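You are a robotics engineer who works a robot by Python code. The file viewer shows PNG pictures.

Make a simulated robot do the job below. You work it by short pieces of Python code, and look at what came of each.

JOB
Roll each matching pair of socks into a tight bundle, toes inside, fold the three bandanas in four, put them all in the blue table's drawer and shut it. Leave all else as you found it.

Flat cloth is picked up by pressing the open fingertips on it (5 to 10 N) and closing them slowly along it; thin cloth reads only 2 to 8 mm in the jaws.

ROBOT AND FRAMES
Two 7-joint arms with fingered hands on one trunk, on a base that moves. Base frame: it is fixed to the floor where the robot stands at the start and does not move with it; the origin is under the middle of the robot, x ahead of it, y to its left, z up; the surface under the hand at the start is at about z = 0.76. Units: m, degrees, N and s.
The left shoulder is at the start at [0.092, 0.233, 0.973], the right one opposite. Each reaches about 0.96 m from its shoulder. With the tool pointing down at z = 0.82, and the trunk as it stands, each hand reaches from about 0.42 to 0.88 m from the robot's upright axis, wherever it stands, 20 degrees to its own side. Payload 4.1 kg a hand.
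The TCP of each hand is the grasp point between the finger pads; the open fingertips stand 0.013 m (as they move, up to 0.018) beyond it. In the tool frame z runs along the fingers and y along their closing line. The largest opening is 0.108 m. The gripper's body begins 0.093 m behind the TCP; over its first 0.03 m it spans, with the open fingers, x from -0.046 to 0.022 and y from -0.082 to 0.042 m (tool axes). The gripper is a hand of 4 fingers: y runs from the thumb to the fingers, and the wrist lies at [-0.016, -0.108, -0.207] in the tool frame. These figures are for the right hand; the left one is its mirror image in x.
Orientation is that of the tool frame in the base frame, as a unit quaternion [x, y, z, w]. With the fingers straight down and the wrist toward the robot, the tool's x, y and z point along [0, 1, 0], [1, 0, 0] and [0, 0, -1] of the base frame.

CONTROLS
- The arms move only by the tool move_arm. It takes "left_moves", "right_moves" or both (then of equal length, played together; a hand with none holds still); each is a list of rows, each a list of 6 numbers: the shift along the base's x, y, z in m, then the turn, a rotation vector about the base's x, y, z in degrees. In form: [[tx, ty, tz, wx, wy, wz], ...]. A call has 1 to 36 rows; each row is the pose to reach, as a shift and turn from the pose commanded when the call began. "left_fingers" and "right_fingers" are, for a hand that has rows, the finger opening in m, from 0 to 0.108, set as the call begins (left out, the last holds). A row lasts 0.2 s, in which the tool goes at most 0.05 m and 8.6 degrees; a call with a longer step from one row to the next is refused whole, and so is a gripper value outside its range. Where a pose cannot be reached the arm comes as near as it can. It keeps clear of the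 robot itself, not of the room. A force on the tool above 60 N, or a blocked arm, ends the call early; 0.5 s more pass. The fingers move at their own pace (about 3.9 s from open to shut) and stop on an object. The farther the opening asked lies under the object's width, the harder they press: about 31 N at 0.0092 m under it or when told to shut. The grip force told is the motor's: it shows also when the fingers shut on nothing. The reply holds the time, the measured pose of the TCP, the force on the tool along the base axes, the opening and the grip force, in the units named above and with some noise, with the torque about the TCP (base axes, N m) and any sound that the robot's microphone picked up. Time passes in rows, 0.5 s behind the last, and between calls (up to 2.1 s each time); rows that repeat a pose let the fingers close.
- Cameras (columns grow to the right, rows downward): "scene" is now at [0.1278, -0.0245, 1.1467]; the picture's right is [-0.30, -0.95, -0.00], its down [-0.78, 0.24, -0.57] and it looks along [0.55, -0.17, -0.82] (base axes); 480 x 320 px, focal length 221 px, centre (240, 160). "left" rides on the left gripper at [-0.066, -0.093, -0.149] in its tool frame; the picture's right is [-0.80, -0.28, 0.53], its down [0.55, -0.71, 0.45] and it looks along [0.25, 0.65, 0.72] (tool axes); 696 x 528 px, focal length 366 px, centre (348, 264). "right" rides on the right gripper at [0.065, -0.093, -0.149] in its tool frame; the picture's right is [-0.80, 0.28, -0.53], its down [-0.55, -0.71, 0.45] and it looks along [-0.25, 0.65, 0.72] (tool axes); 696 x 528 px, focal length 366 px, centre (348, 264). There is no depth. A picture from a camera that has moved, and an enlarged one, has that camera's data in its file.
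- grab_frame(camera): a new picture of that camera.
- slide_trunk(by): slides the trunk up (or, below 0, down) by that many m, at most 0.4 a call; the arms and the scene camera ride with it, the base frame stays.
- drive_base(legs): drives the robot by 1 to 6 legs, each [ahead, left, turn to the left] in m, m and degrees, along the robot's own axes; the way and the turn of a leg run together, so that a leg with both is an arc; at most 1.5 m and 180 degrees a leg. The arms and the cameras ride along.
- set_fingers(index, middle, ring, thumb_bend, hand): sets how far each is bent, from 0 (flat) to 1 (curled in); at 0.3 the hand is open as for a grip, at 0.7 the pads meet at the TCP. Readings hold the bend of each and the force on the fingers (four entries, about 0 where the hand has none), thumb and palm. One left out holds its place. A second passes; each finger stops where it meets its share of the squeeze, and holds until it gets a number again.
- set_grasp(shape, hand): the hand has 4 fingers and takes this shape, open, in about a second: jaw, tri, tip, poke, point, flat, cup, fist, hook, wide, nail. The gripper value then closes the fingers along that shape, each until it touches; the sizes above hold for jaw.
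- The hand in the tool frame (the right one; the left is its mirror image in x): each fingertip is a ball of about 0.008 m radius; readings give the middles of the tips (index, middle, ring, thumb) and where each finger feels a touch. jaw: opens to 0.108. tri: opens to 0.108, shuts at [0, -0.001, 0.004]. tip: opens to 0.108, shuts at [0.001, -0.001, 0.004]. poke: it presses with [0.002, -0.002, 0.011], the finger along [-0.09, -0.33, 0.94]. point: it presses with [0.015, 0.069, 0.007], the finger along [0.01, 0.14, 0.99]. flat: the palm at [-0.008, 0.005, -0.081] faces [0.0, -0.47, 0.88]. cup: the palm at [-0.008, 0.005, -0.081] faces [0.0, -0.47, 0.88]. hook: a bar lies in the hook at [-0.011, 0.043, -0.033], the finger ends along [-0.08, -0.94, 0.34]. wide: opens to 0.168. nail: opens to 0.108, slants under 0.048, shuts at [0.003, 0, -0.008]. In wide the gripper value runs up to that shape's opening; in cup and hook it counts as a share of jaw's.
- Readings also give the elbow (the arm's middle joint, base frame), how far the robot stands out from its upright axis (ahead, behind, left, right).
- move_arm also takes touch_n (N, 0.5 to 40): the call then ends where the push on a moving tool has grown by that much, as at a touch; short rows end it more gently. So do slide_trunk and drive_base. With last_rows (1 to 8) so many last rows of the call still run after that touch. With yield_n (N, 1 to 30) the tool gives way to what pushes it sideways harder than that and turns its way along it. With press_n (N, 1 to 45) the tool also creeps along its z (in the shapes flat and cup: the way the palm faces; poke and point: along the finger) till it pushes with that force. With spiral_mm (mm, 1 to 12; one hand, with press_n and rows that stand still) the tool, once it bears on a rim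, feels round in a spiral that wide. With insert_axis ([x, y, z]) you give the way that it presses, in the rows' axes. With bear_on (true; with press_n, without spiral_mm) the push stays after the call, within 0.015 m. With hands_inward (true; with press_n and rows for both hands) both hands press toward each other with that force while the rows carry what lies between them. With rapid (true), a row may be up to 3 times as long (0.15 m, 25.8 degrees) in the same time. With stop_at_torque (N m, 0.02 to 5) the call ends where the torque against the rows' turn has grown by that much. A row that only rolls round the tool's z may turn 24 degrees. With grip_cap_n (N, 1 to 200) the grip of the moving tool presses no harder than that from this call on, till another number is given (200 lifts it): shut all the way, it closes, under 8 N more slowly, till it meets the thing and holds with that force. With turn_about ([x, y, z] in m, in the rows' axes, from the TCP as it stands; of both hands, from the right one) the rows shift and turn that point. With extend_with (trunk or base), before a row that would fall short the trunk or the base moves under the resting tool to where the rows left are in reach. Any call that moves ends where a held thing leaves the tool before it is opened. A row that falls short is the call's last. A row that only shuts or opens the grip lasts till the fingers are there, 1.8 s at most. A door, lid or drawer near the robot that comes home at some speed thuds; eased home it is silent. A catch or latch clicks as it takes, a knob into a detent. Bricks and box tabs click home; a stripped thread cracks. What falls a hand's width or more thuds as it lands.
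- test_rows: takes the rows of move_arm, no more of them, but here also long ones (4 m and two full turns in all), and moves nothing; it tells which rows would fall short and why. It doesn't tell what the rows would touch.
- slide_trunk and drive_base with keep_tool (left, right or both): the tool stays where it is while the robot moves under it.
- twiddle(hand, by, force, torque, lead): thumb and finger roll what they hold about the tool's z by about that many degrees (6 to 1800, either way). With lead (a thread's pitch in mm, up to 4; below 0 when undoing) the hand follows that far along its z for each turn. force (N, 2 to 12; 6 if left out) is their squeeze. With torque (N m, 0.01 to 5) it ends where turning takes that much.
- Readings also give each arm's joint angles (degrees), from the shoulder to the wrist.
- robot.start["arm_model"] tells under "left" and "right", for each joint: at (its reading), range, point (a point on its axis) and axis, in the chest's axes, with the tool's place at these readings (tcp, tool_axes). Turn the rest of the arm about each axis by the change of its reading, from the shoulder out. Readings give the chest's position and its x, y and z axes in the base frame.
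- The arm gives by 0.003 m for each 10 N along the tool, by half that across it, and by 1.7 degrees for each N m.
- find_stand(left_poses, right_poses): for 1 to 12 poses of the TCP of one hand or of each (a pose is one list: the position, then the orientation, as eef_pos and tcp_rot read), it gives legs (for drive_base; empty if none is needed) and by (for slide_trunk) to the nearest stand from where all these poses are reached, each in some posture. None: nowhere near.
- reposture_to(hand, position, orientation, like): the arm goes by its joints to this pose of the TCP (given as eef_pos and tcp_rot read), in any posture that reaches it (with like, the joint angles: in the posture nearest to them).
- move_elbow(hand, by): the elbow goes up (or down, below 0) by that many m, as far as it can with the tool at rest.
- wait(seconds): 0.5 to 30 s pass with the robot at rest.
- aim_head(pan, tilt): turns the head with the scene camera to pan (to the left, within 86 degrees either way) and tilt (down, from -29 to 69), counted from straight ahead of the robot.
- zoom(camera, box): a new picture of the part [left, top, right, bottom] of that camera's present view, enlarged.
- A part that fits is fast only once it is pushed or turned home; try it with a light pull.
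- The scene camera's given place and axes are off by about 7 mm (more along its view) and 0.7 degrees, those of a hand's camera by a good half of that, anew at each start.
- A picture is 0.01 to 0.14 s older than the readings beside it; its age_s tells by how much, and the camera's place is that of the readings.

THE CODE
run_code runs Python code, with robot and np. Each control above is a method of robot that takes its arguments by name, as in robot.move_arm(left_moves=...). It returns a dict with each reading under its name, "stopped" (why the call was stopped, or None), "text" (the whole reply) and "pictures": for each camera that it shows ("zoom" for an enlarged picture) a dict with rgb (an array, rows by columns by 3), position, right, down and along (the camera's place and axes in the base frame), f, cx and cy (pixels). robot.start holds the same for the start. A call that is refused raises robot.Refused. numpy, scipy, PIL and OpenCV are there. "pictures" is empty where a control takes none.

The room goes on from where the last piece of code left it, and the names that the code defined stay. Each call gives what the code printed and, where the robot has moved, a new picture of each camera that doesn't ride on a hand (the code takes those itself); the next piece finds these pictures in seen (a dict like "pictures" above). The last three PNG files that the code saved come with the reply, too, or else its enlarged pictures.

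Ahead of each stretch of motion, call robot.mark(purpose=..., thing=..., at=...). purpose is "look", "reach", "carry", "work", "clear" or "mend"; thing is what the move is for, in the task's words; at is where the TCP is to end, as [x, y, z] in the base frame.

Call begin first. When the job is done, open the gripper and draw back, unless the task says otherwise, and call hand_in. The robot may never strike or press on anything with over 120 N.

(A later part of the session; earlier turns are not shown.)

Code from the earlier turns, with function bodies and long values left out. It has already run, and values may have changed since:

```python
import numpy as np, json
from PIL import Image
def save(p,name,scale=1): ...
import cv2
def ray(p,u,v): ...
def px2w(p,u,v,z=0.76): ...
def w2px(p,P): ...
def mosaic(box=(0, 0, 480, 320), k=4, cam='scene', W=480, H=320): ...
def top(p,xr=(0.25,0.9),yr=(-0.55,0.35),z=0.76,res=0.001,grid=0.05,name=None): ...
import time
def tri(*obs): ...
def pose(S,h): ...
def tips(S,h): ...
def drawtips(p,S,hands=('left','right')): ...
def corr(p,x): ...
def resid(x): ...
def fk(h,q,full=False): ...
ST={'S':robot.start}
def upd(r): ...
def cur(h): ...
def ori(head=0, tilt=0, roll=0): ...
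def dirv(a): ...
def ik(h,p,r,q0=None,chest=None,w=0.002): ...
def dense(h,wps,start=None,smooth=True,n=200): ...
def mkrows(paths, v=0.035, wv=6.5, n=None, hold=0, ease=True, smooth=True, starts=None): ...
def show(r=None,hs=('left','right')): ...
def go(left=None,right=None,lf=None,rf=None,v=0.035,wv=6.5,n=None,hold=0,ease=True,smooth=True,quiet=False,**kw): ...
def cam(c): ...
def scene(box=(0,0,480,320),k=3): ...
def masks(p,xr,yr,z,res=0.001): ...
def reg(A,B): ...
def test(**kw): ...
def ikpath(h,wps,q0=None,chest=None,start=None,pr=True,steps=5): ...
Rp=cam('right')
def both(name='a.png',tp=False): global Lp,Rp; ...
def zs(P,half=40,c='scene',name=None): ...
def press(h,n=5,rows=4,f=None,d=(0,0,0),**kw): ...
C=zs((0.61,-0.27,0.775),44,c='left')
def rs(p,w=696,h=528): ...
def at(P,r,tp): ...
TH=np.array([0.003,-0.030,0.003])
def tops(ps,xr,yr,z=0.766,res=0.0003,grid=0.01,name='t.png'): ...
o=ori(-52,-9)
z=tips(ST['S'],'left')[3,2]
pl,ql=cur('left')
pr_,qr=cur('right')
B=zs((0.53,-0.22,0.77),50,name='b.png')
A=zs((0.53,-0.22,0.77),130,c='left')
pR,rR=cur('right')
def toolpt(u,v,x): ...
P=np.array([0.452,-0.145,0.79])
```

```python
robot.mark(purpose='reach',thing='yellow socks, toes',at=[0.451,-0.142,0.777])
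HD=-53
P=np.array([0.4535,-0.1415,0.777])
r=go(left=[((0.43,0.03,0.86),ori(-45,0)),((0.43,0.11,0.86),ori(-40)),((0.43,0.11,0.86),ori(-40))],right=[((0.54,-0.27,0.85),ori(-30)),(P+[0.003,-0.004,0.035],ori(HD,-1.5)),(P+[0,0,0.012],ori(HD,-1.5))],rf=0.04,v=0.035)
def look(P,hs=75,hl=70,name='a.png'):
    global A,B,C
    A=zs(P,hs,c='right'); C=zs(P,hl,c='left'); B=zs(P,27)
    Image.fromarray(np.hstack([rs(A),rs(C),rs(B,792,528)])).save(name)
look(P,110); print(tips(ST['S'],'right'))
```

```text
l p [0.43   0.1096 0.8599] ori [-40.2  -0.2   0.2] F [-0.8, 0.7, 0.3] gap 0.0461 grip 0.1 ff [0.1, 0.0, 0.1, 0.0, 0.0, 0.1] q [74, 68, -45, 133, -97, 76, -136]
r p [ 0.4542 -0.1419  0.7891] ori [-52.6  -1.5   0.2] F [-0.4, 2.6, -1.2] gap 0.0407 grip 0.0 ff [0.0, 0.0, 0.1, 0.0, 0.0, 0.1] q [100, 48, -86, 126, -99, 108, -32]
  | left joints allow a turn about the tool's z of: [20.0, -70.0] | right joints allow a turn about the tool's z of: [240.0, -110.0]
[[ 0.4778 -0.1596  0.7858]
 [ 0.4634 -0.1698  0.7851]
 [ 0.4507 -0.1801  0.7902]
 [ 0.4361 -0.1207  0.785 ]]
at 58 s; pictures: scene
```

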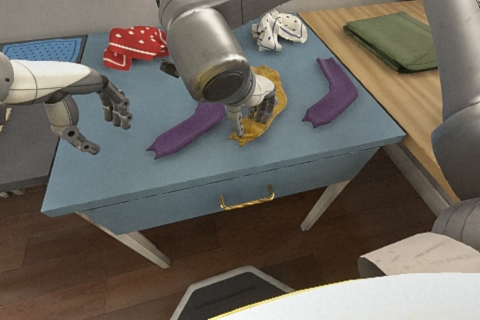

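```python
def look(P,hs=75,hl=60,hc=27,name='a.png'):
    global A,B,C
    A=zs(P,hs,c='right'); C=zs(P,hl,c='left'); B=zs(P,hc)
    Image.fromarray(np.hstack([rs(A,620,470),rs(C,620,470),rs(B,705,470)])).save(name)
r=go(right=[(P+[0,0,-0.001],ori(HD,-1.5))],n=3,hold=2,press_n=5)
look(P,110); print(tips(ST['S'],'right'))
```

```text
r p [ 0.4538 -0.1416  0.7755] ori [-53.2  -1.6   0.2] F [-0.3, 2.0, 7.1] gap 0.0402 grip 0.1 ff [0.0, 0.0, 0.0, 0.1, 0.0, 0.0] q [99, 47, -86, 126, -100, 108, -31]
  | right joints allow a turn about the tool's z of: [240.0, -110.0]
[[ 0.4772 -0.1588  0.7715]
 [ 0.4627 -0.1696  0.7716]
 [ 0.4499 -0.1797  0.7766]
 [ 0.4359 -0.1202  0.7713]]
at 59 s; pictures: scene, a.png
```

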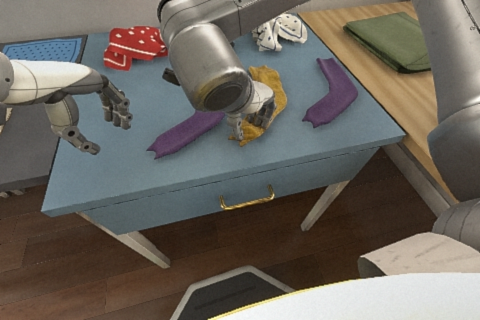

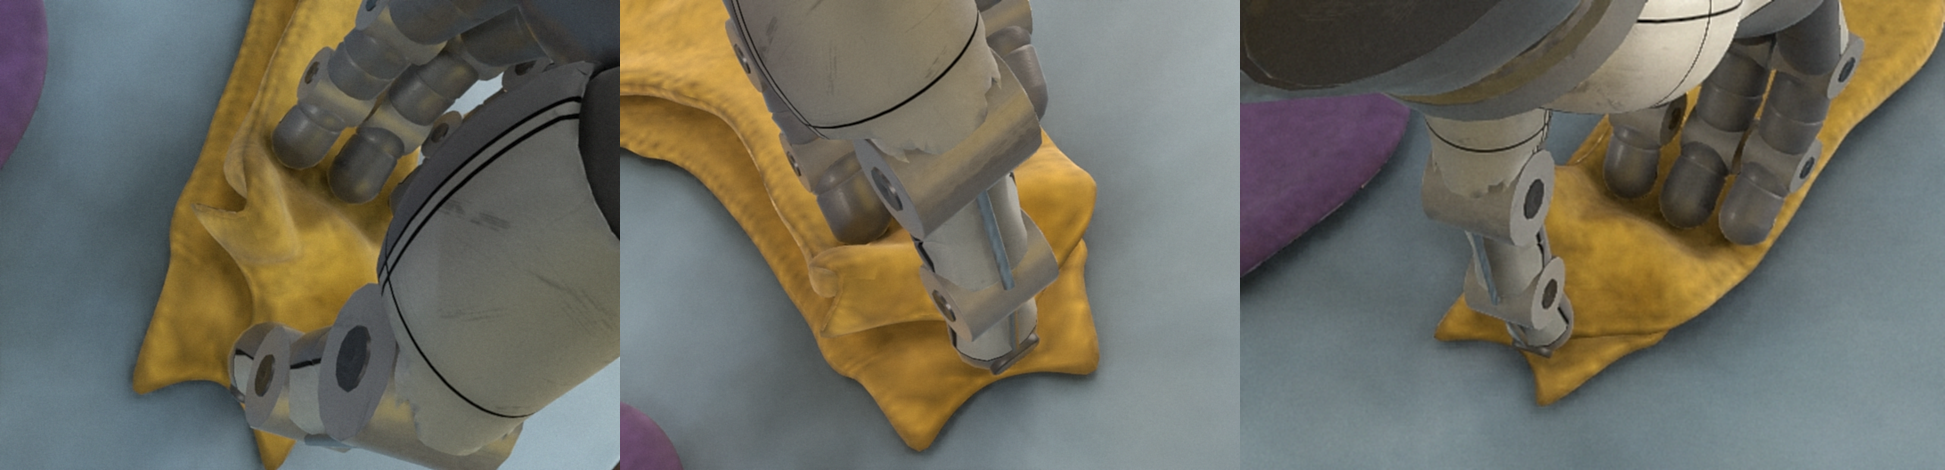

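```python
robot.mark(purpose='work',thing='yellow socks, roll',at=[0.456,-0.146,0.777])
r=press('right',5,7,f=0.009,d=dirv(HD)*0.006)
look(cur('right')[0],90); print(tips(ST['S'],'right'))
```

```text
r p [ 0.4568 -0.1458  0.7758] ori [-53.2  -1.3   0. ] F [-1.9, 3.6, 7.3] gap 0.005 grip 0.4 ff [0.0, 0.2, 0.0, 0.0, 0.0, 0.0] q [99, 48, -86, 125, -101, 108, -32]
  | right joints allow a turn about the tool's z of: [240.0, -110.0]
[[ 0.4689 -0.1462  0.7718]
 [ 0.4548 -0.1601  0.7724]
 [ 0.4383 -0.1661  0.7752]
 [ 0.449  -0.1361  0.7723]]
at 62 s; pictures: scene, a.png
```

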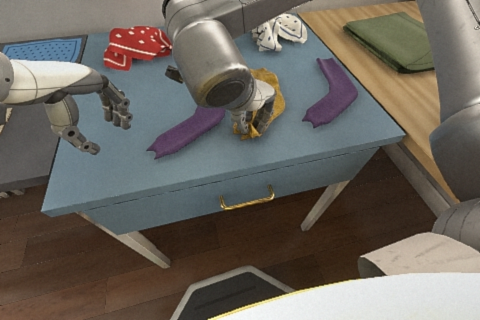

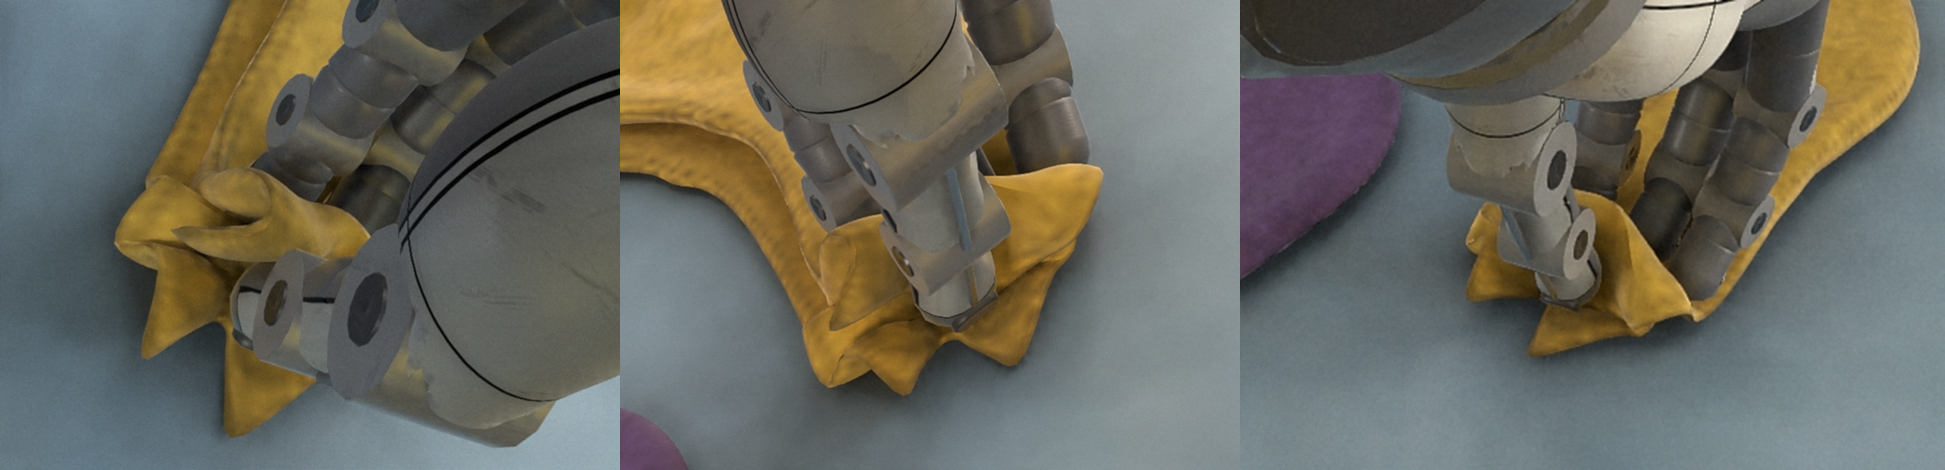

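```python
d=dirv(HD); UP=np.array([0,0,1.])
FP=np.array([0,0.008,0.004])   # finger tip centre when shut
F0=np.array([0.4618,-0.1525,0.7722])
r=press('right',4,3,f=0.0,grip_cap_n=8)
r=go(right=[at(F0+UP*0.008+d*0.003,ori(HD,18),FP),at(F0+UP*0.013+d*0.011,ori(HD,38),FP),at(F0+UP*0.008+d*0.020,ori(HD,55),FP)],wv=7)
look(cur('right')[0],90); print(tips(ST['S'],'right'))
```

```text
r p [ 0.4571 -0.1454  0.776 ] ori [-53.2  -1.4   0. ] F [-1.1, 2.6, 3.2] gap 0.0045 grip 8.7 ff [0.0, 0.0, 0.0, 0.0, 0.0, 0.0] q [99, 48, -86, 125, -100, 108, -32]
  | right joints allow a turn about the tool's z of: [240.0, -110.0]
r p [ 0.4735 -0.1695  0.7886] ori [-52.6  54.9   0.4] F [-2.8, 4.9, 0.7] gap 0.002 grip 8.0 ff [0.1, 0.0, 0.1, 0.1, 0.0, 0.0] q [78, 73, -76, 106, -67, 79, -81]
  | right joints allow a turn about the tool's z of: [290.0, -80.0]
[[ 0.4811 -0.1645  0.7815]
 [ 0.4669 -0.1756  0.7793]
 [ 0.453  -0.1862  0.7849]
 [ 0.4693 -0.1625  0.7953]]
at 66 s; pictures: scene, a.png
```

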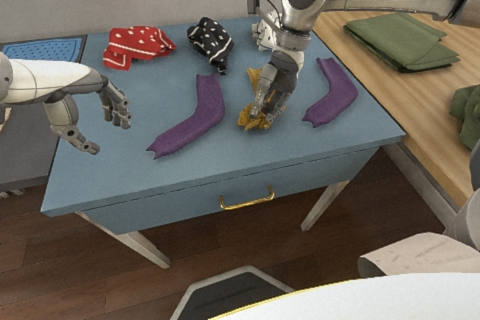

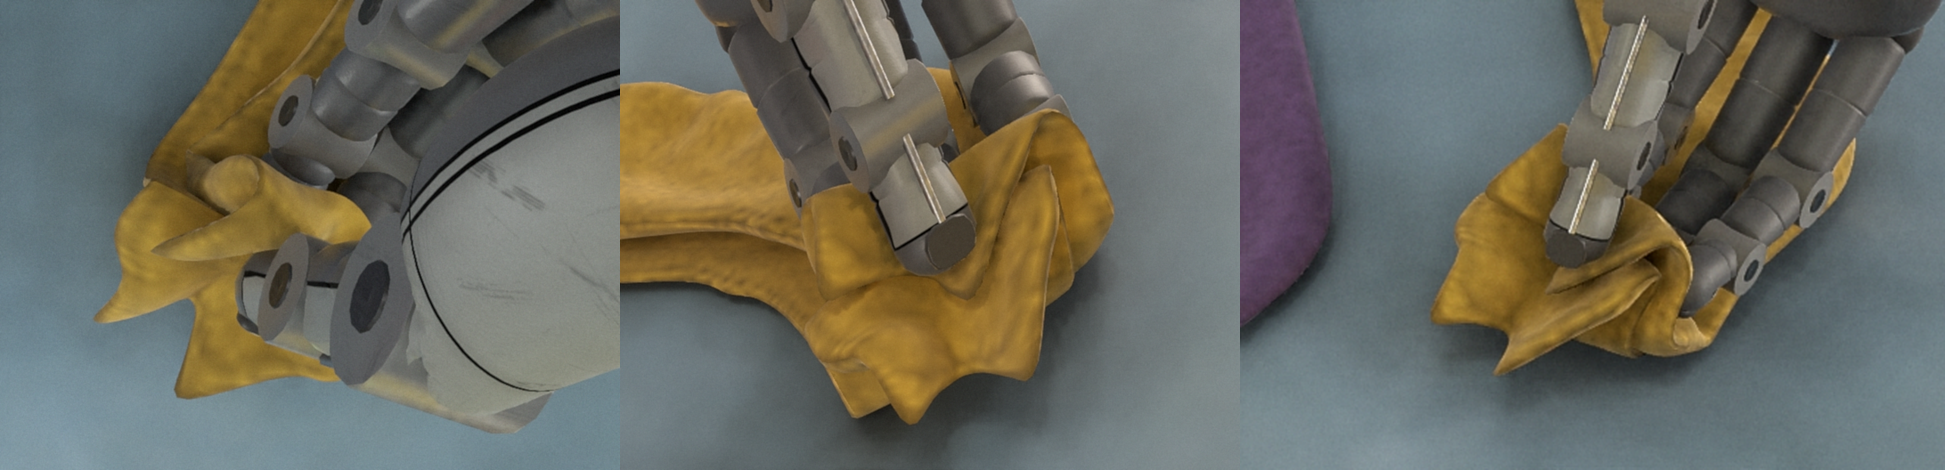

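```python
def fp(g): return np.array([0,0.008+g/2,0.004])
def tp(g): return np.array([0,-0.008-g/2,0.003])
r=go(right=[at(F0+UP*0.004+d*0.034,ori(HD,50),fp(0.015)),at(F0+UP*0.012+d*0.05,ori(HD,35),fp(0.035)),at(F0+UP*0.045+d*0.04,ori(HD,5),fp(0.06))],rf=0.06,n=11,ease=False)
look(F0,110); print(tips(ST['S'],'right'))
tops([A,C,B],(0.41,0.53),(-0.22,-0.09),z=0.775,res=0.0002,grid=0.02)
```

```text
r p [ 0.4629 -0.1539  0.8233] ori [-53.6   5.   -0.1] F [0.0, 1.9, -0.5] gap 0.061 grip 0.1 ff [0.0, 0.1, 0.0, 0.0, 0.0, 0.1] q [106, 56, -87, 123, -92, 101, -41]
  | right joints allow a turn about the tool's z of: [260.0, -100.0]
[[ 0.4924 -0.1791  0.8165]
 [ 0.4769 -0.1897  0.8163]
 [ 0.4636 -0.2012  0.82  ]
 [ 0.437  -0.126   0.8239]]
at 69 s; pictures: scene, a.png, t.png
```

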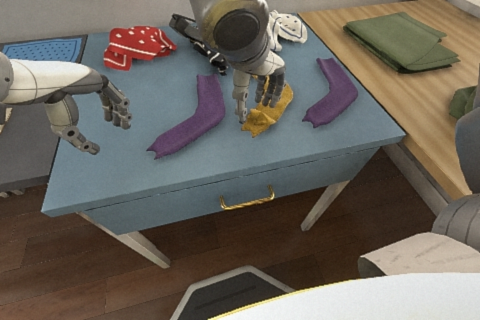

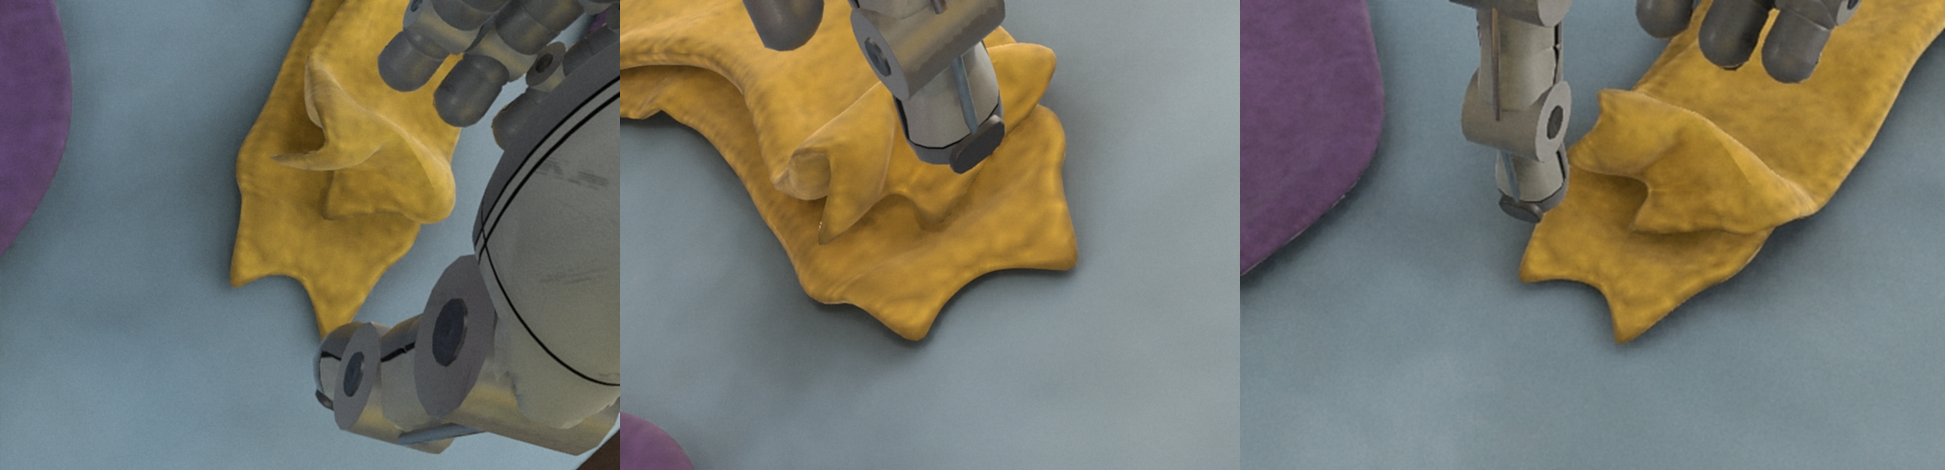

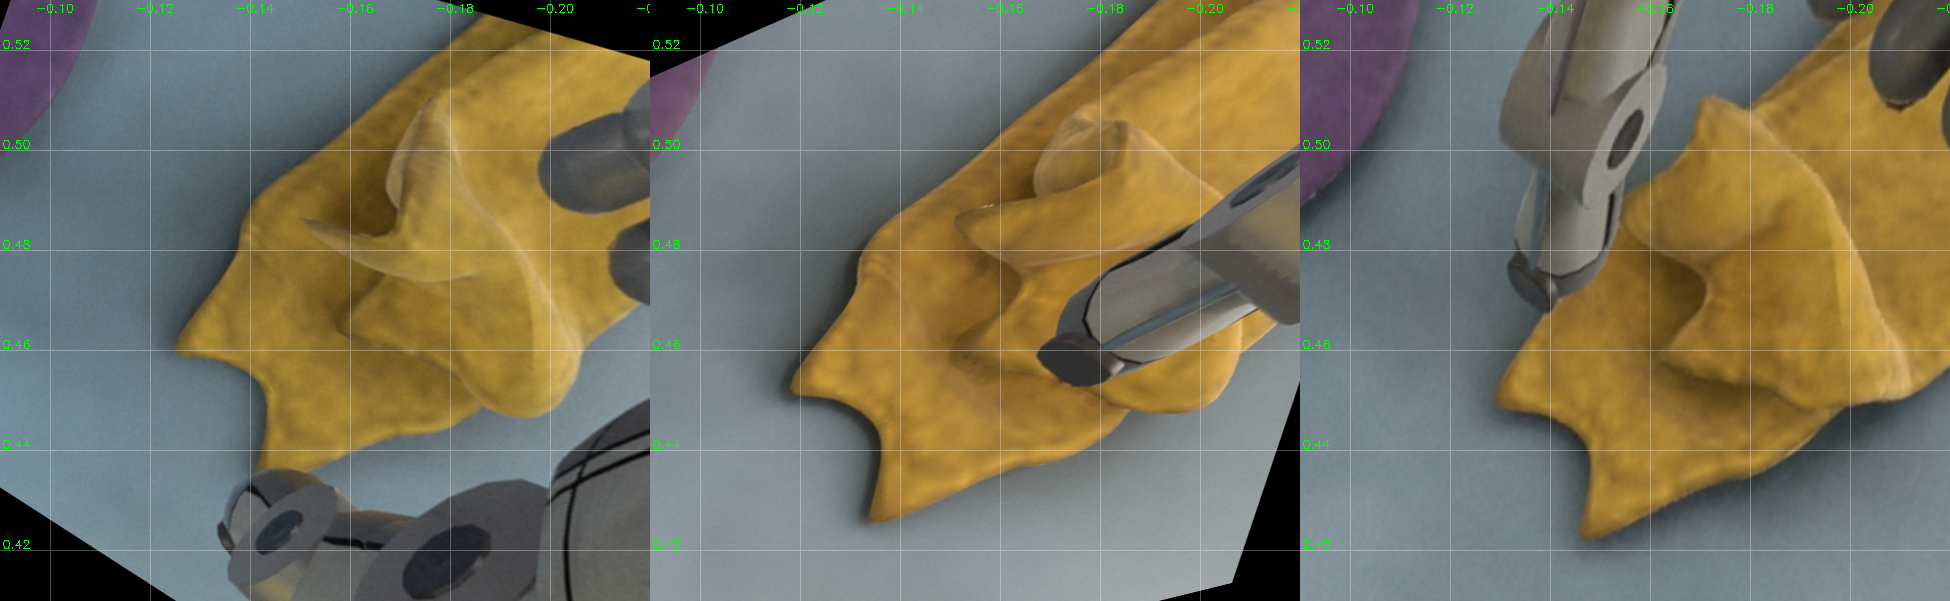

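```python
robot.mark(purpose='reach',thing='yellow socks, roll',at=[0.43,0.11,0.86])
r=upd(robot.set_grasp(shape='flat',hand='left')); print(r['left_fingertips'],r['left_bend'])
nrm=np.array([0,-0.47,0.88]); nrm/=np.linalg.norm(nrm); alg=np.array([0,nrm[2],-nrm[1]])
T=np.array(r['left_fingertips']); print('n',T@nrm,'along',T@alg)
Lp=cam('left'); Image.fromarray(drawtips(Lp,ST['S'])).save('b.png')
q=zs(tips(ST['S'],'left')[3],60); Image.fromarray(cv2.resize(drawtips(q,ST['S']),None,fx=2,fy=2,interpolation=cv2.INTER_CUBIC)).save('a.png')
```

```text
[[-0.0111, 0.1004, -0.0224], [0.0125, 0.1073, -0.0142], [0.0333, 0.0979, -0.0174], [-0.0144, 0.0518, -0.0274]] [0.03, 0.04, 0.06, 0.32]
n [-0.0671 -0.0631 -0.0615 -0.0486] along [0.078  0.088  0.0782 0.0328]
at 70 s; pictures: scene, b.png, a.png
```

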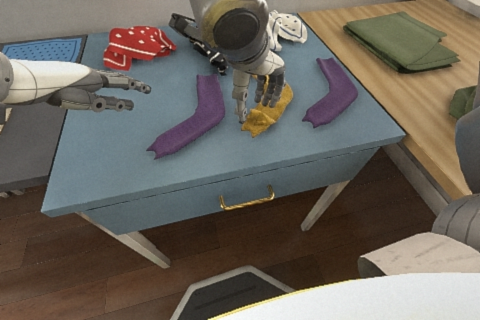

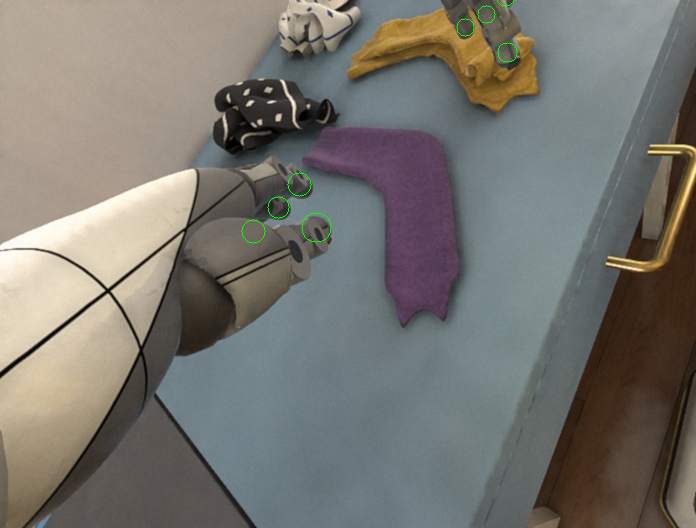

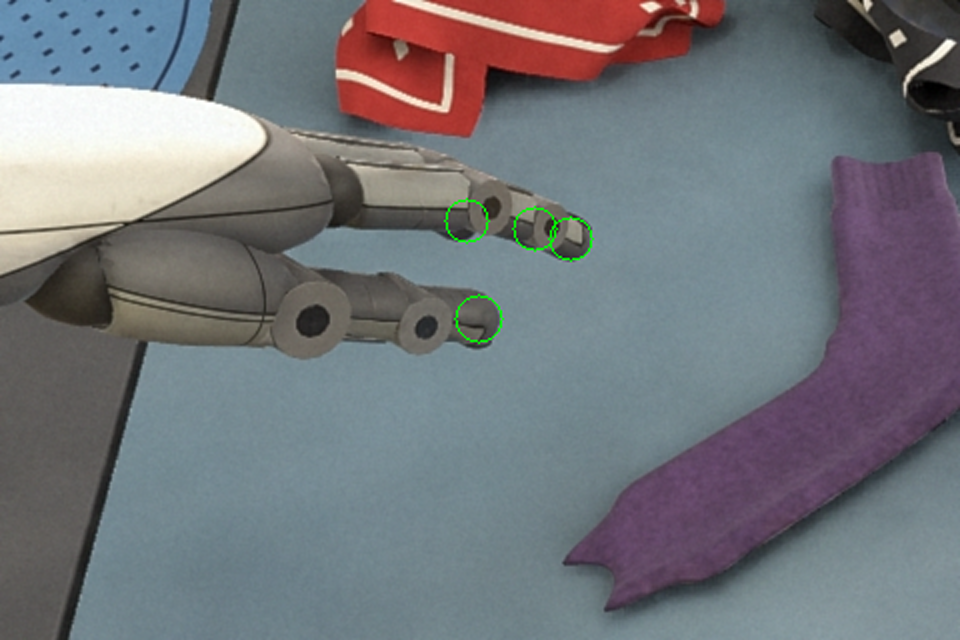

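```python
def tri3(a=None,c=None,b=None):
    o=[]
    if a: o.append((A,a[0]*696/620,a[1]*528/470))
    if c: o.append((C,(c[0]-620)*696/620,c[1]*528/470))
    if b: o.append((B,(b[0]-1240)*480/705,b[1]*320/470))
    return tri(*o)
print('low tipL',tri3((232,286),(923,338),(1521,279)))
print('low notch',tri3((297,278),(985,272),(1597,289)))
print('low tipR',tri3(None,(1076,268),(1624,341)))
print('top tipR',tri3((327,217),(930,230),(1635,225)))
print('top tipL',tri3((273,158),(822,240),(1570,163)))
print('top crestL',tri3((312,58),(795,152),(1602,92)))
q=zs((0.55,-0.22,0.77),130,c='right'); q2=zs((0.55,-0.22,0.77),100,c='left')
tops([q,q2],(0.40,0.73),(-0.33,-0.09),z=0.767,res=0.0004,grid=0.02)
```

```text
low tipL (array([ 0.4591, -0.1309,  0.763 ]), [0.0016, 0.0006, 0.0017])
low notch (array([ 0.4518, -0.1501,  0.7615]), [0.0017, 0.0008, 0.0012])
low tipR (array([ 0.4337, -0.1525,  0.7592]), [0.0012, 0.0012])
top tipR (array([ 0.4656, -0.164 ,  0.7661]), [0.002, 0.0022, 0.0028])
top tipL (array([ 0.4865, -0.1528,  0.7744]), [0.0016, 0.0005, 0.0015])
top crestL (array([ 0.5037, -0.1719,  0.7823]), [0.0044, 0.0052, 0.0033])
at 70 s; pictures: t.png
```

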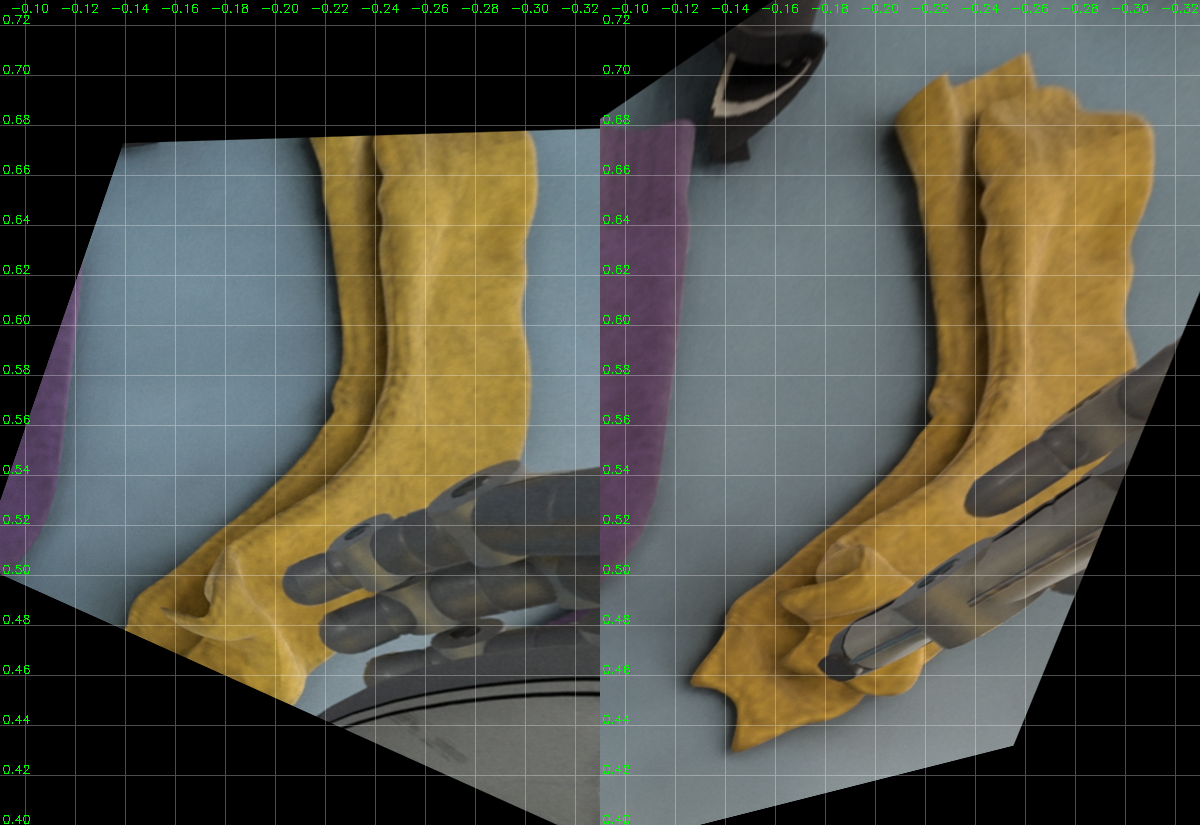

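```python
robot.mark(purpose='reach',thing='yellow socks, toes',at=[0.463,-0.161,0.776])
P=np.array([0.4635,-0.1615,0.7755])
r=go(right=[(P+[0,0,0.022],ori(HD,-1.5)),(P+[0,0,0.0],ori(HD,-1.5))],rf=0.016,n=9,quiet=True)
r=press('right',5,3)
look(P,90,name='b.png')
robot.mark(purpose='work',thing='yellow socks, roll',at=list(P))
r=press('right',5,6,f=0.0,grip_cap_n=12)
look(P,90)
```

```text
r p [ 0.4634 -0.1617  0.7777] ori [-53.2  -2.1   0. ] F [0.2, 0.7, 5.2] gap 0.0162 grip 0.0 ff [0.2, 0.0, 0.0, 0.0, 0.1, 0.1] q [106, 50, -95, 126, -99, 101, -33]
  | right joints allow a turn about the tool's z of: [240.0, -100.0]
r p [ 0.4636 -0.1605  0.7771] ori [-53.1  -1.9  -0. ] F [1.0, 2.7, 2.7] gap 0.0 grip 12.0 ff [0.0, 0.0, 0.0, 0.0, 0.1, 0.0] q [106, 50, -95, 126, -99, 101, -33]
  | right joints allow a turn about the tool's z of: [240.0, -100.0]
at 75 s; pictures: scene, b.png, a.png
```

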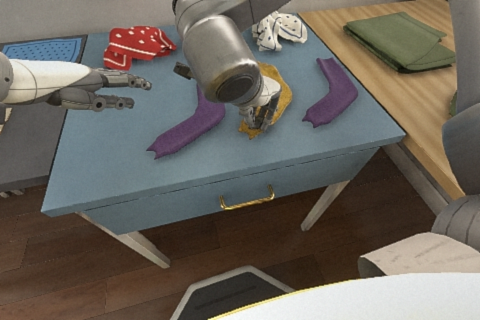

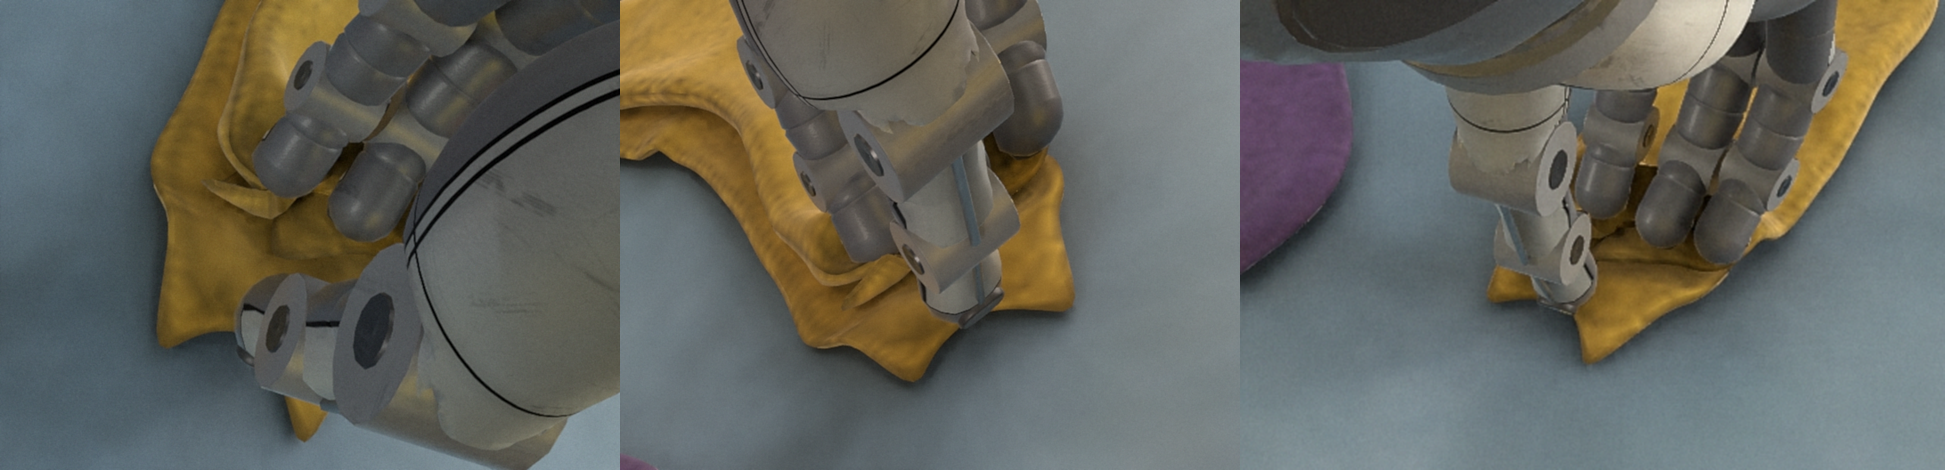

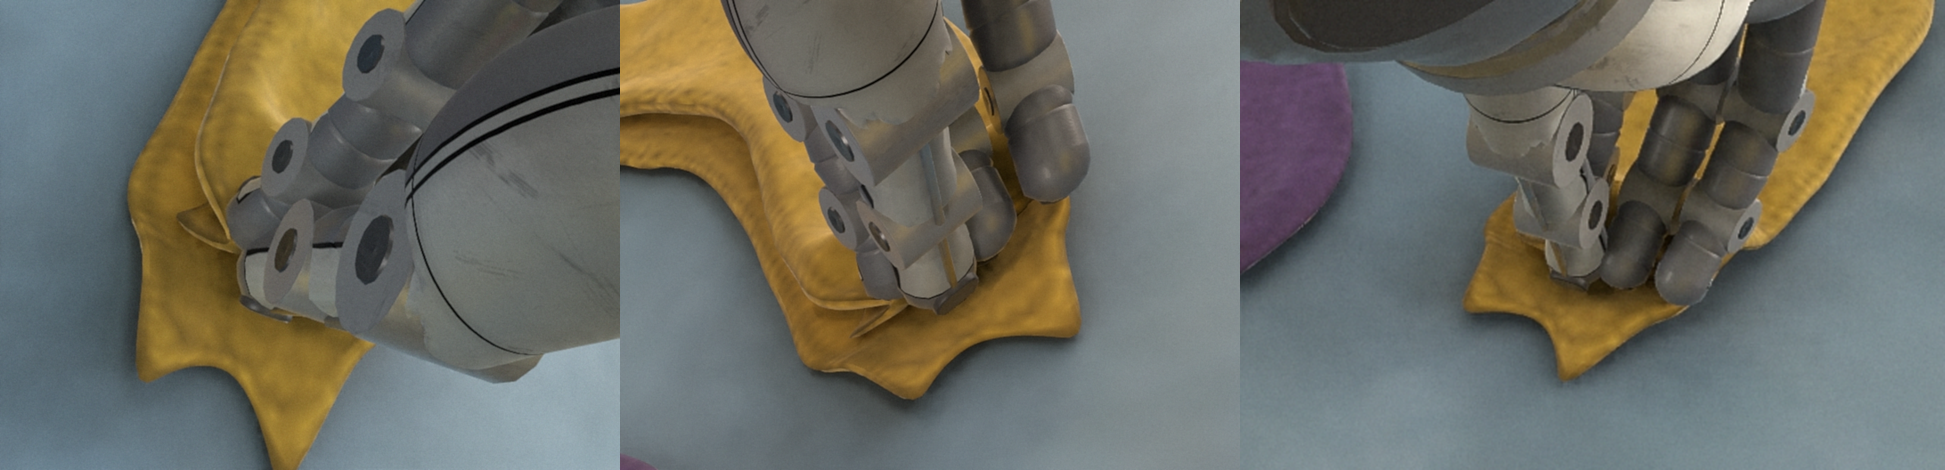

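```python
import shutil, importlib, os
print([ (m, importlib.util.find_spec(m) is not None) for m in ('numba','cffi','matplotlib','cython')], [ (c,shutil.which(c)) for c in ('gcc','cc','clang','tcc')], os.cpu_count())
print(np.__version__)
```

```text
[('numba', False), ('cffi', False), ('matplotlib', False), ('cython', False)] [('gcc', None), ('cc', None), ('clang', None), ('tcc', None)] 2
2.3.5
at 75 s; pictures: none, as the robot has not moved
```

```python
src='''
import numpy as np, cv2, copy
G=9.81
def hand2d(s,h,tilt,gf,gt=None,sgn=1):
    # returns finger pts (tip,DIP,PIP,MCP) and thumb pts (tip,IP,MCP) in (s,h)
    if gt is None: gt=gf
    I=lambda g,gs,vs: np.interp(g,gs,vs)
    gs=[0,.032,.046,.108]
    F=np.array([[.008+gf/2,.004],[I(gf,gs,[.0153,.0286,.034,.052]),I(gf,gs,[-.0139,-.0124,-.0145,-.018])],[I(gf,gs,[.0324,.0406,.0432,.0443]),I(gf,gs,[-.0342,-.0352,-.0367,-.041])],[.022,-.08]])
    gs=[0,.046,.108]
    T=np.array([[-.008-gt/2,.004],[I(gt,gs,[-.0211,-.0449,-.059]),I(gt,gs,[-.0219,-.0248,-.025])],[I(gt,gs,[-.038,-.0518,-.0505]),-.061]])
    P=np.vstack([F,T]); a=np.radians(tilt); c,n=np.cos(a),np.sin(a)
    return np.c_[s+sgn*(P[:,0]*c-P[:,1]*n), h-P[:,0]*n-P[:,1]*c]
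HS=np.array([[0,1],[1,2],[2,3],[4,5],[5,6]])
class Sim:
    def __init__(S,c=0.016,t=0.005,N=48,L=0.32,muf=1.1,muc=0.8,mut=0.45,dt=2.5e-4):
        S.N=N; S.l=L/(N-1); S.t=t; S.x=np.c_[np.linspace(0,L,N),np.full(N,t/2)]; S.v=np.zeros((N,2)); S.dt=dt
        S.B=G*c**3; S.EA=25*G; S.m=S.l; S.kc=700*G; S.mu=(muf,muc,mut)
        S.H=hand2d(0,0.3,0,0.05); S.M=N-1+len(HS)+1
        S.ft=np.zeros((N,S.M)); S.frames=[]; S.pose=np.array([0,0.3,0,0.05,0.05]); S.sgn=1; S.shape=None
        S.A=np.r_[np.arange(N-1),N+HS[:,0],N+7]; S.Bi=np.r_[np.arange(1,N),N+HS[:,1],N+8]
        S.rad=np.r_[np.full(N-1,t),np.full(len(HS),t/2+0.008),t/2]
        S.mus=np.r_[np.full(N-1,muc),np.full(len(HS),muf),mut]
        i=np.arange(N)[:,None]; j=np.arange(S.M)[None,:]
        S.allow=~((j<N-1)&(j>=i-2)&(j<=i+1))
        S.tab=np.array([[-1,0],[1.5,0.]])
    def pairs(S):
        X=np.vstack([S.x,S.H,S.tab]); a=X[S.A]; e=X[S.Bi]-a
        r=S.x[:,None,:]-a[None]; u=np.clip((r*e).sum(-1)/(e*e).sum(-1),0,1)
        d=np.linalg.norm(r-u[...,None]*e,axis=-1)
        m=(d<S.rad+0.003)&S.allow
        S.ft[~m]=0
        S.pi,S.pj=np.nonzero(m)
    def run(S,H1,T):
        n=max(1,int(T/S.dt)); dt=S.dt; N=S.N; vH=(H1-S.H)/(n*dt)
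        X=np.vstack([S.x,S.H,S.tab]); Z=X[:,0]+1j*X[:,1]; V=np.zeros(N+9,complex); V[:N]=S.v[:,0]+1j*S.v[:,1]; V[N:N+7]=vH[:,0]+1j*vH[:,1]
        ft=None
        for k in range(n):
            if k%16==0:
                if ft is not None: S.ft[pi,pj]=ft
                S.x=np.c_[Z[:N].real,Z[:N].imag]; S.H=np.c_[Z[N:N+7].real,Z[N:N+7].imag]; S.pairs()
                pi,pj=S.pi,S.pj; ia,ib=S.A[pj],S.Bi[pj]; rad=S.rad[pj]; mu=S.mus[pj]; ft=S.ft[pi,pj]; istab=pj==S.M-1
                kk=np.where(pj<N-1,0.5,np.where(istab,2,1.5))*S.kc; allidx=np.r_[pi,ia,ib]
            e=Z[1:N]-Z[:N-1]; le=np.abs(e); tn=e/le; dv=(V[1:N]-V[:N-1])*tn.conj()
            f=(S.EA*(le/S.l-1)+2.0*dv.real)*tn
            th=np.angle(tn[1:]*tn[:-1].conj()); om=dv.imag/le
            Mo=np.zeros(N); Mo[1:-1]=S.B/S.l*(th+0.002*(om[1:]-om[:-1]))
            f=f+(Mo[:-1]-Mo[1:])/le*1j*tn
            F=np.zeros(N,complex); F[:-1]+=f; F[1:]-=f
            a=Z[ia]; e=Z[ib]-a; r=Z[pi]-a; u=np.clip((r/e).real,0,1); dd=r-u*e; d=np.abs(dd)+1e-12; nn=dd/d
            nn[istab]=1j; d[istab]=r[istab].imag
            vr=(V[pi]-V[ia]*(1-u)-V[ib]*u)*nn.conj(); pen=rad-d
            fn=np.maximum(kk*pen-0.6*vr.real,0)*(pen>0)
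            lim=mu*fn; ft=np.clip(ft-0.5*kk*vr.imag*dt,-lim,lim)
            fc=(fn+1j*np.clip(ft-0.4*vr.imag,-lim,lim))*nn
            w=np.r_[fc,-fc*(1-u),-fc*u]
            F+=(np.bincount(allidx,w.real,N+9)+1j*np.bincount(allidx,w.imag,N+9))[:N]
            V[:N]+=dt*(F/S.m-1j*G-6*V[:N]); Z+=dt*V
        S.ft[pi,pj]=ft; S.x=np.c_[Z[:N].real,Z[:N].imag]; S.v=np.c_[V[:N].real,V[:N].imag]; S.H=H1.copy()
    def geom(S,p): return hand2d(*p,sgn=S.sgn) if S.shape is None else S.shape(p)
    def put(S,s,h,tilt,g,gt=None,ref='c'):
        S.pose=S.res(s,h,tilt,g,gt,ref); S.H=S.geom(S.pose)
    def res(S,s,h,tilt,g,gt,ref):
        gt=g if gt is None else gt
        H=S.geom([0,0,tilt,g,gt]); o={'f':H[0],'t':H[4],'c':(H[0]+H[4])/2}[ref]
        return np.array([s-o[0],h-o[1],tilt,g,gt])
    def to(S,s,h,tilt,g,gt=None,ref='c',T=None,snap=True,n=6):
        H=S.H; o={'f':H[0],'t':H[4],'c':(H[0]+H[4])/2}[ref]; p0=np.r_[o,S.pose[2:]]; p1=np.array([s,h,tilt,g,g if gt is None else gt])
        if T is None: T=max(0.08,np.abs(S.geom(S.res(*p1,ref))[[0,4]]-H[[0,4]]).max()/0.09)
        for i in range(n):
            S.pose=S.res(*(p0+(p1-p0)*(i+1)/n),ref); S.run(S.geom(S.pose),T/n)
        if snap: S.snap()
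    def wait(S,T=0.4,snap=True):
        S.run(S.H,T)
        if snap: S.snap()
    def snap(S): S.frames.append((S.x.copy(),S.H.copy()))
def draw(sims,name,w=240,h=150,k=1500,s0=None,cols=8):
    rows=[]
    for S in sims:
        ims=[]
        for x,H in S.frames:
            im=np.full((h,w,3),255,np.uint8); o=(x[:,0].min()-0.04) if s0 is None else s0
            P=lambda p:(int((p[0]-o)*k*16),int((h-12-p[1]*k)*16))
            cv2.line(im,(0,h-12),(w,h-12),(0,0,0),1)
            for t in np.arange(-0.2,0.5,0.02):
                u=int((t-o)*k); cv2.line(im,(u,h-12),(u,h-8),(0,0,0),1)
                if abs(t/0.04-round(t/0.04))<0.01: cv2.putText(im,'%d'%round(t*100),(u+1,h-1),0,0.3,(0,0,0),1)
            for a,b in HS: cv2.line(im,P(H[a]),P(H[b]),(170,170,170) if a<4 else (150,170,220),int(0.016*k),cv2.LINE_AA,4)
            for i in range(S.N-1): cv2.line(im,P(x[i]),P(x[i+1]),(220,0,0) if i<2 else (230-3*i,160,3*i),max(1,int(S.t*k*0.5)),cv2.LINE_AA,4)
            e=np.diff(x,axis=0); an=np.unwrap(np.arctan2(e[::-1,1],e[::-1,0])); cv2.putText(im,'%d'%-np.degrees(an[-1]-an[0]),(2,10),0,0.35,(0,0,0),1)
            cv2.rectangle(im,(0,0),(w-1,h-1),(200,200,200),1); ims.append(im)
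        while len(ims)%cols: ims.append(np.full((h,w,3),235,np.uint8))
        for i in range(0,len(ims),cols): rows.append(np.hstack(ims[i:i+cols]))
    cv2.imwrite(name,np.vstack(rows)[...,::-1])
'''
open('s2d.py','w').write(src)
import sys; sys.path.insert(0,os.getcwd()); import s2d; importlib.reload(s2d)
t0=time.time(); sims=[]
for c_ in (0.011,0.015,0.02):
    s=s2d.Sim(c=c_); s.x[:,1]+=0.0003*np.sin(np.arange(s.N)*0.4)**2
    s.put(0.03,0.02,0,0.04); s.to(0.03,0.0115,0,0.04)
    s.to(0.03,0.0115,0,0.024); s.to(0.035,0.0115,0,0.007)
    s.to(0.066,0.02,55,0.007,ref='f')
    s.to(0.08,0.016,50,0.02,ref='f'); s.to(0.095,0.024,35,0.035,ref='f'); s.to(0.09,0.07,5,0.06,ref='f',snap=False); s.wait()
    sims.append(s)
print(time.time()-t0); s2d.draw(sims,'a.png')
```

```text
1.9835405349731445
at 75 s; pictures: a.png
```

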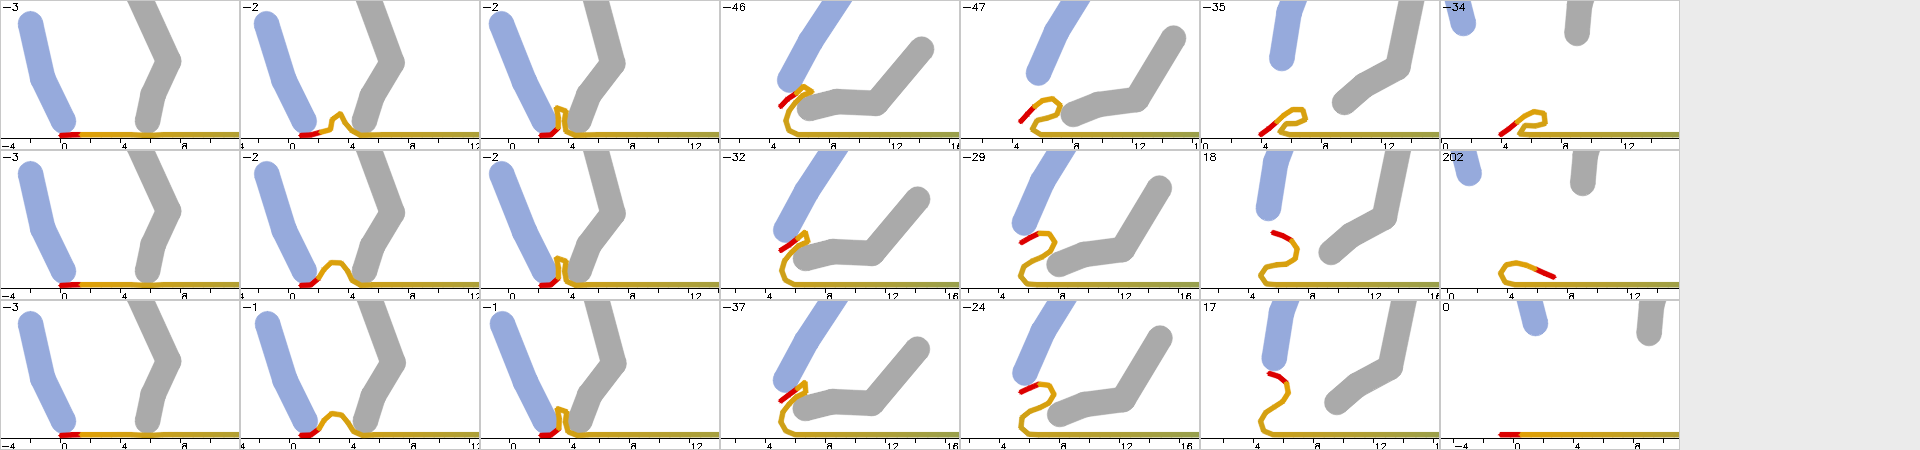

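```python
def mk(c_,**k):
    s=s2d.Sim(c=c_,**k); s.x[:,1]+=0.0003*np.sin(np.arange(s.N)*0.4)**2; return s
def meas(s):
    x=s.x; up=x[:,1]>s.t*1.1; return x[:,0].min()-s.t/2,(x[up,0].max()+s.t/2 if up.any() else x[:,0].min()),x[:,1].max()+s.t/2
t0=time.time(); sims=[]
for c_ in (0.014,0.017,0.02):
    s=mk(c_)
    # under mode
    s.put(0.036,0.02,0,0.056); s.to(0.036,0.0115,0,0.056,snap=False)
    s.to(0.036,0.0115,0,0.007)
    s.to(0.03,0.0095,-50,0.007,ref='t')
    s.to(0.012,0.018,-10,0.035,ref='f'); s.to(0.012,0.06,0,0.06,ref='f',snap=False); s.wait()
    for k in range(3):
        a_,b_,H=meas(s); b_=min(b_,max(s.x[0,0],a_+0.03)+0.004) if k==0 else b_; g=b_-a_+0.006; m=(a_+b_)/2
        s.to(m,0.06,0,g,snap=False); s.to(m,0.0125,0,g); g2=0.012+0.005*k
        s.to(m,0.0125,0,g2)
        s.to(m,0.0095,-55,g2,ref='t')
        s.to(m-0.012,0.022+0.004*k,-10,0.045,ref='f',snap=False); s.to(m-0.012,0.07,0,0.06,ref='f',snap=False); s.wait()
    sims.append(s)
print(time.time()-t0); s2d.draw(sims,'a.png')
```

```text
15.831806898117065
at 75 s; pictures: a.png
```

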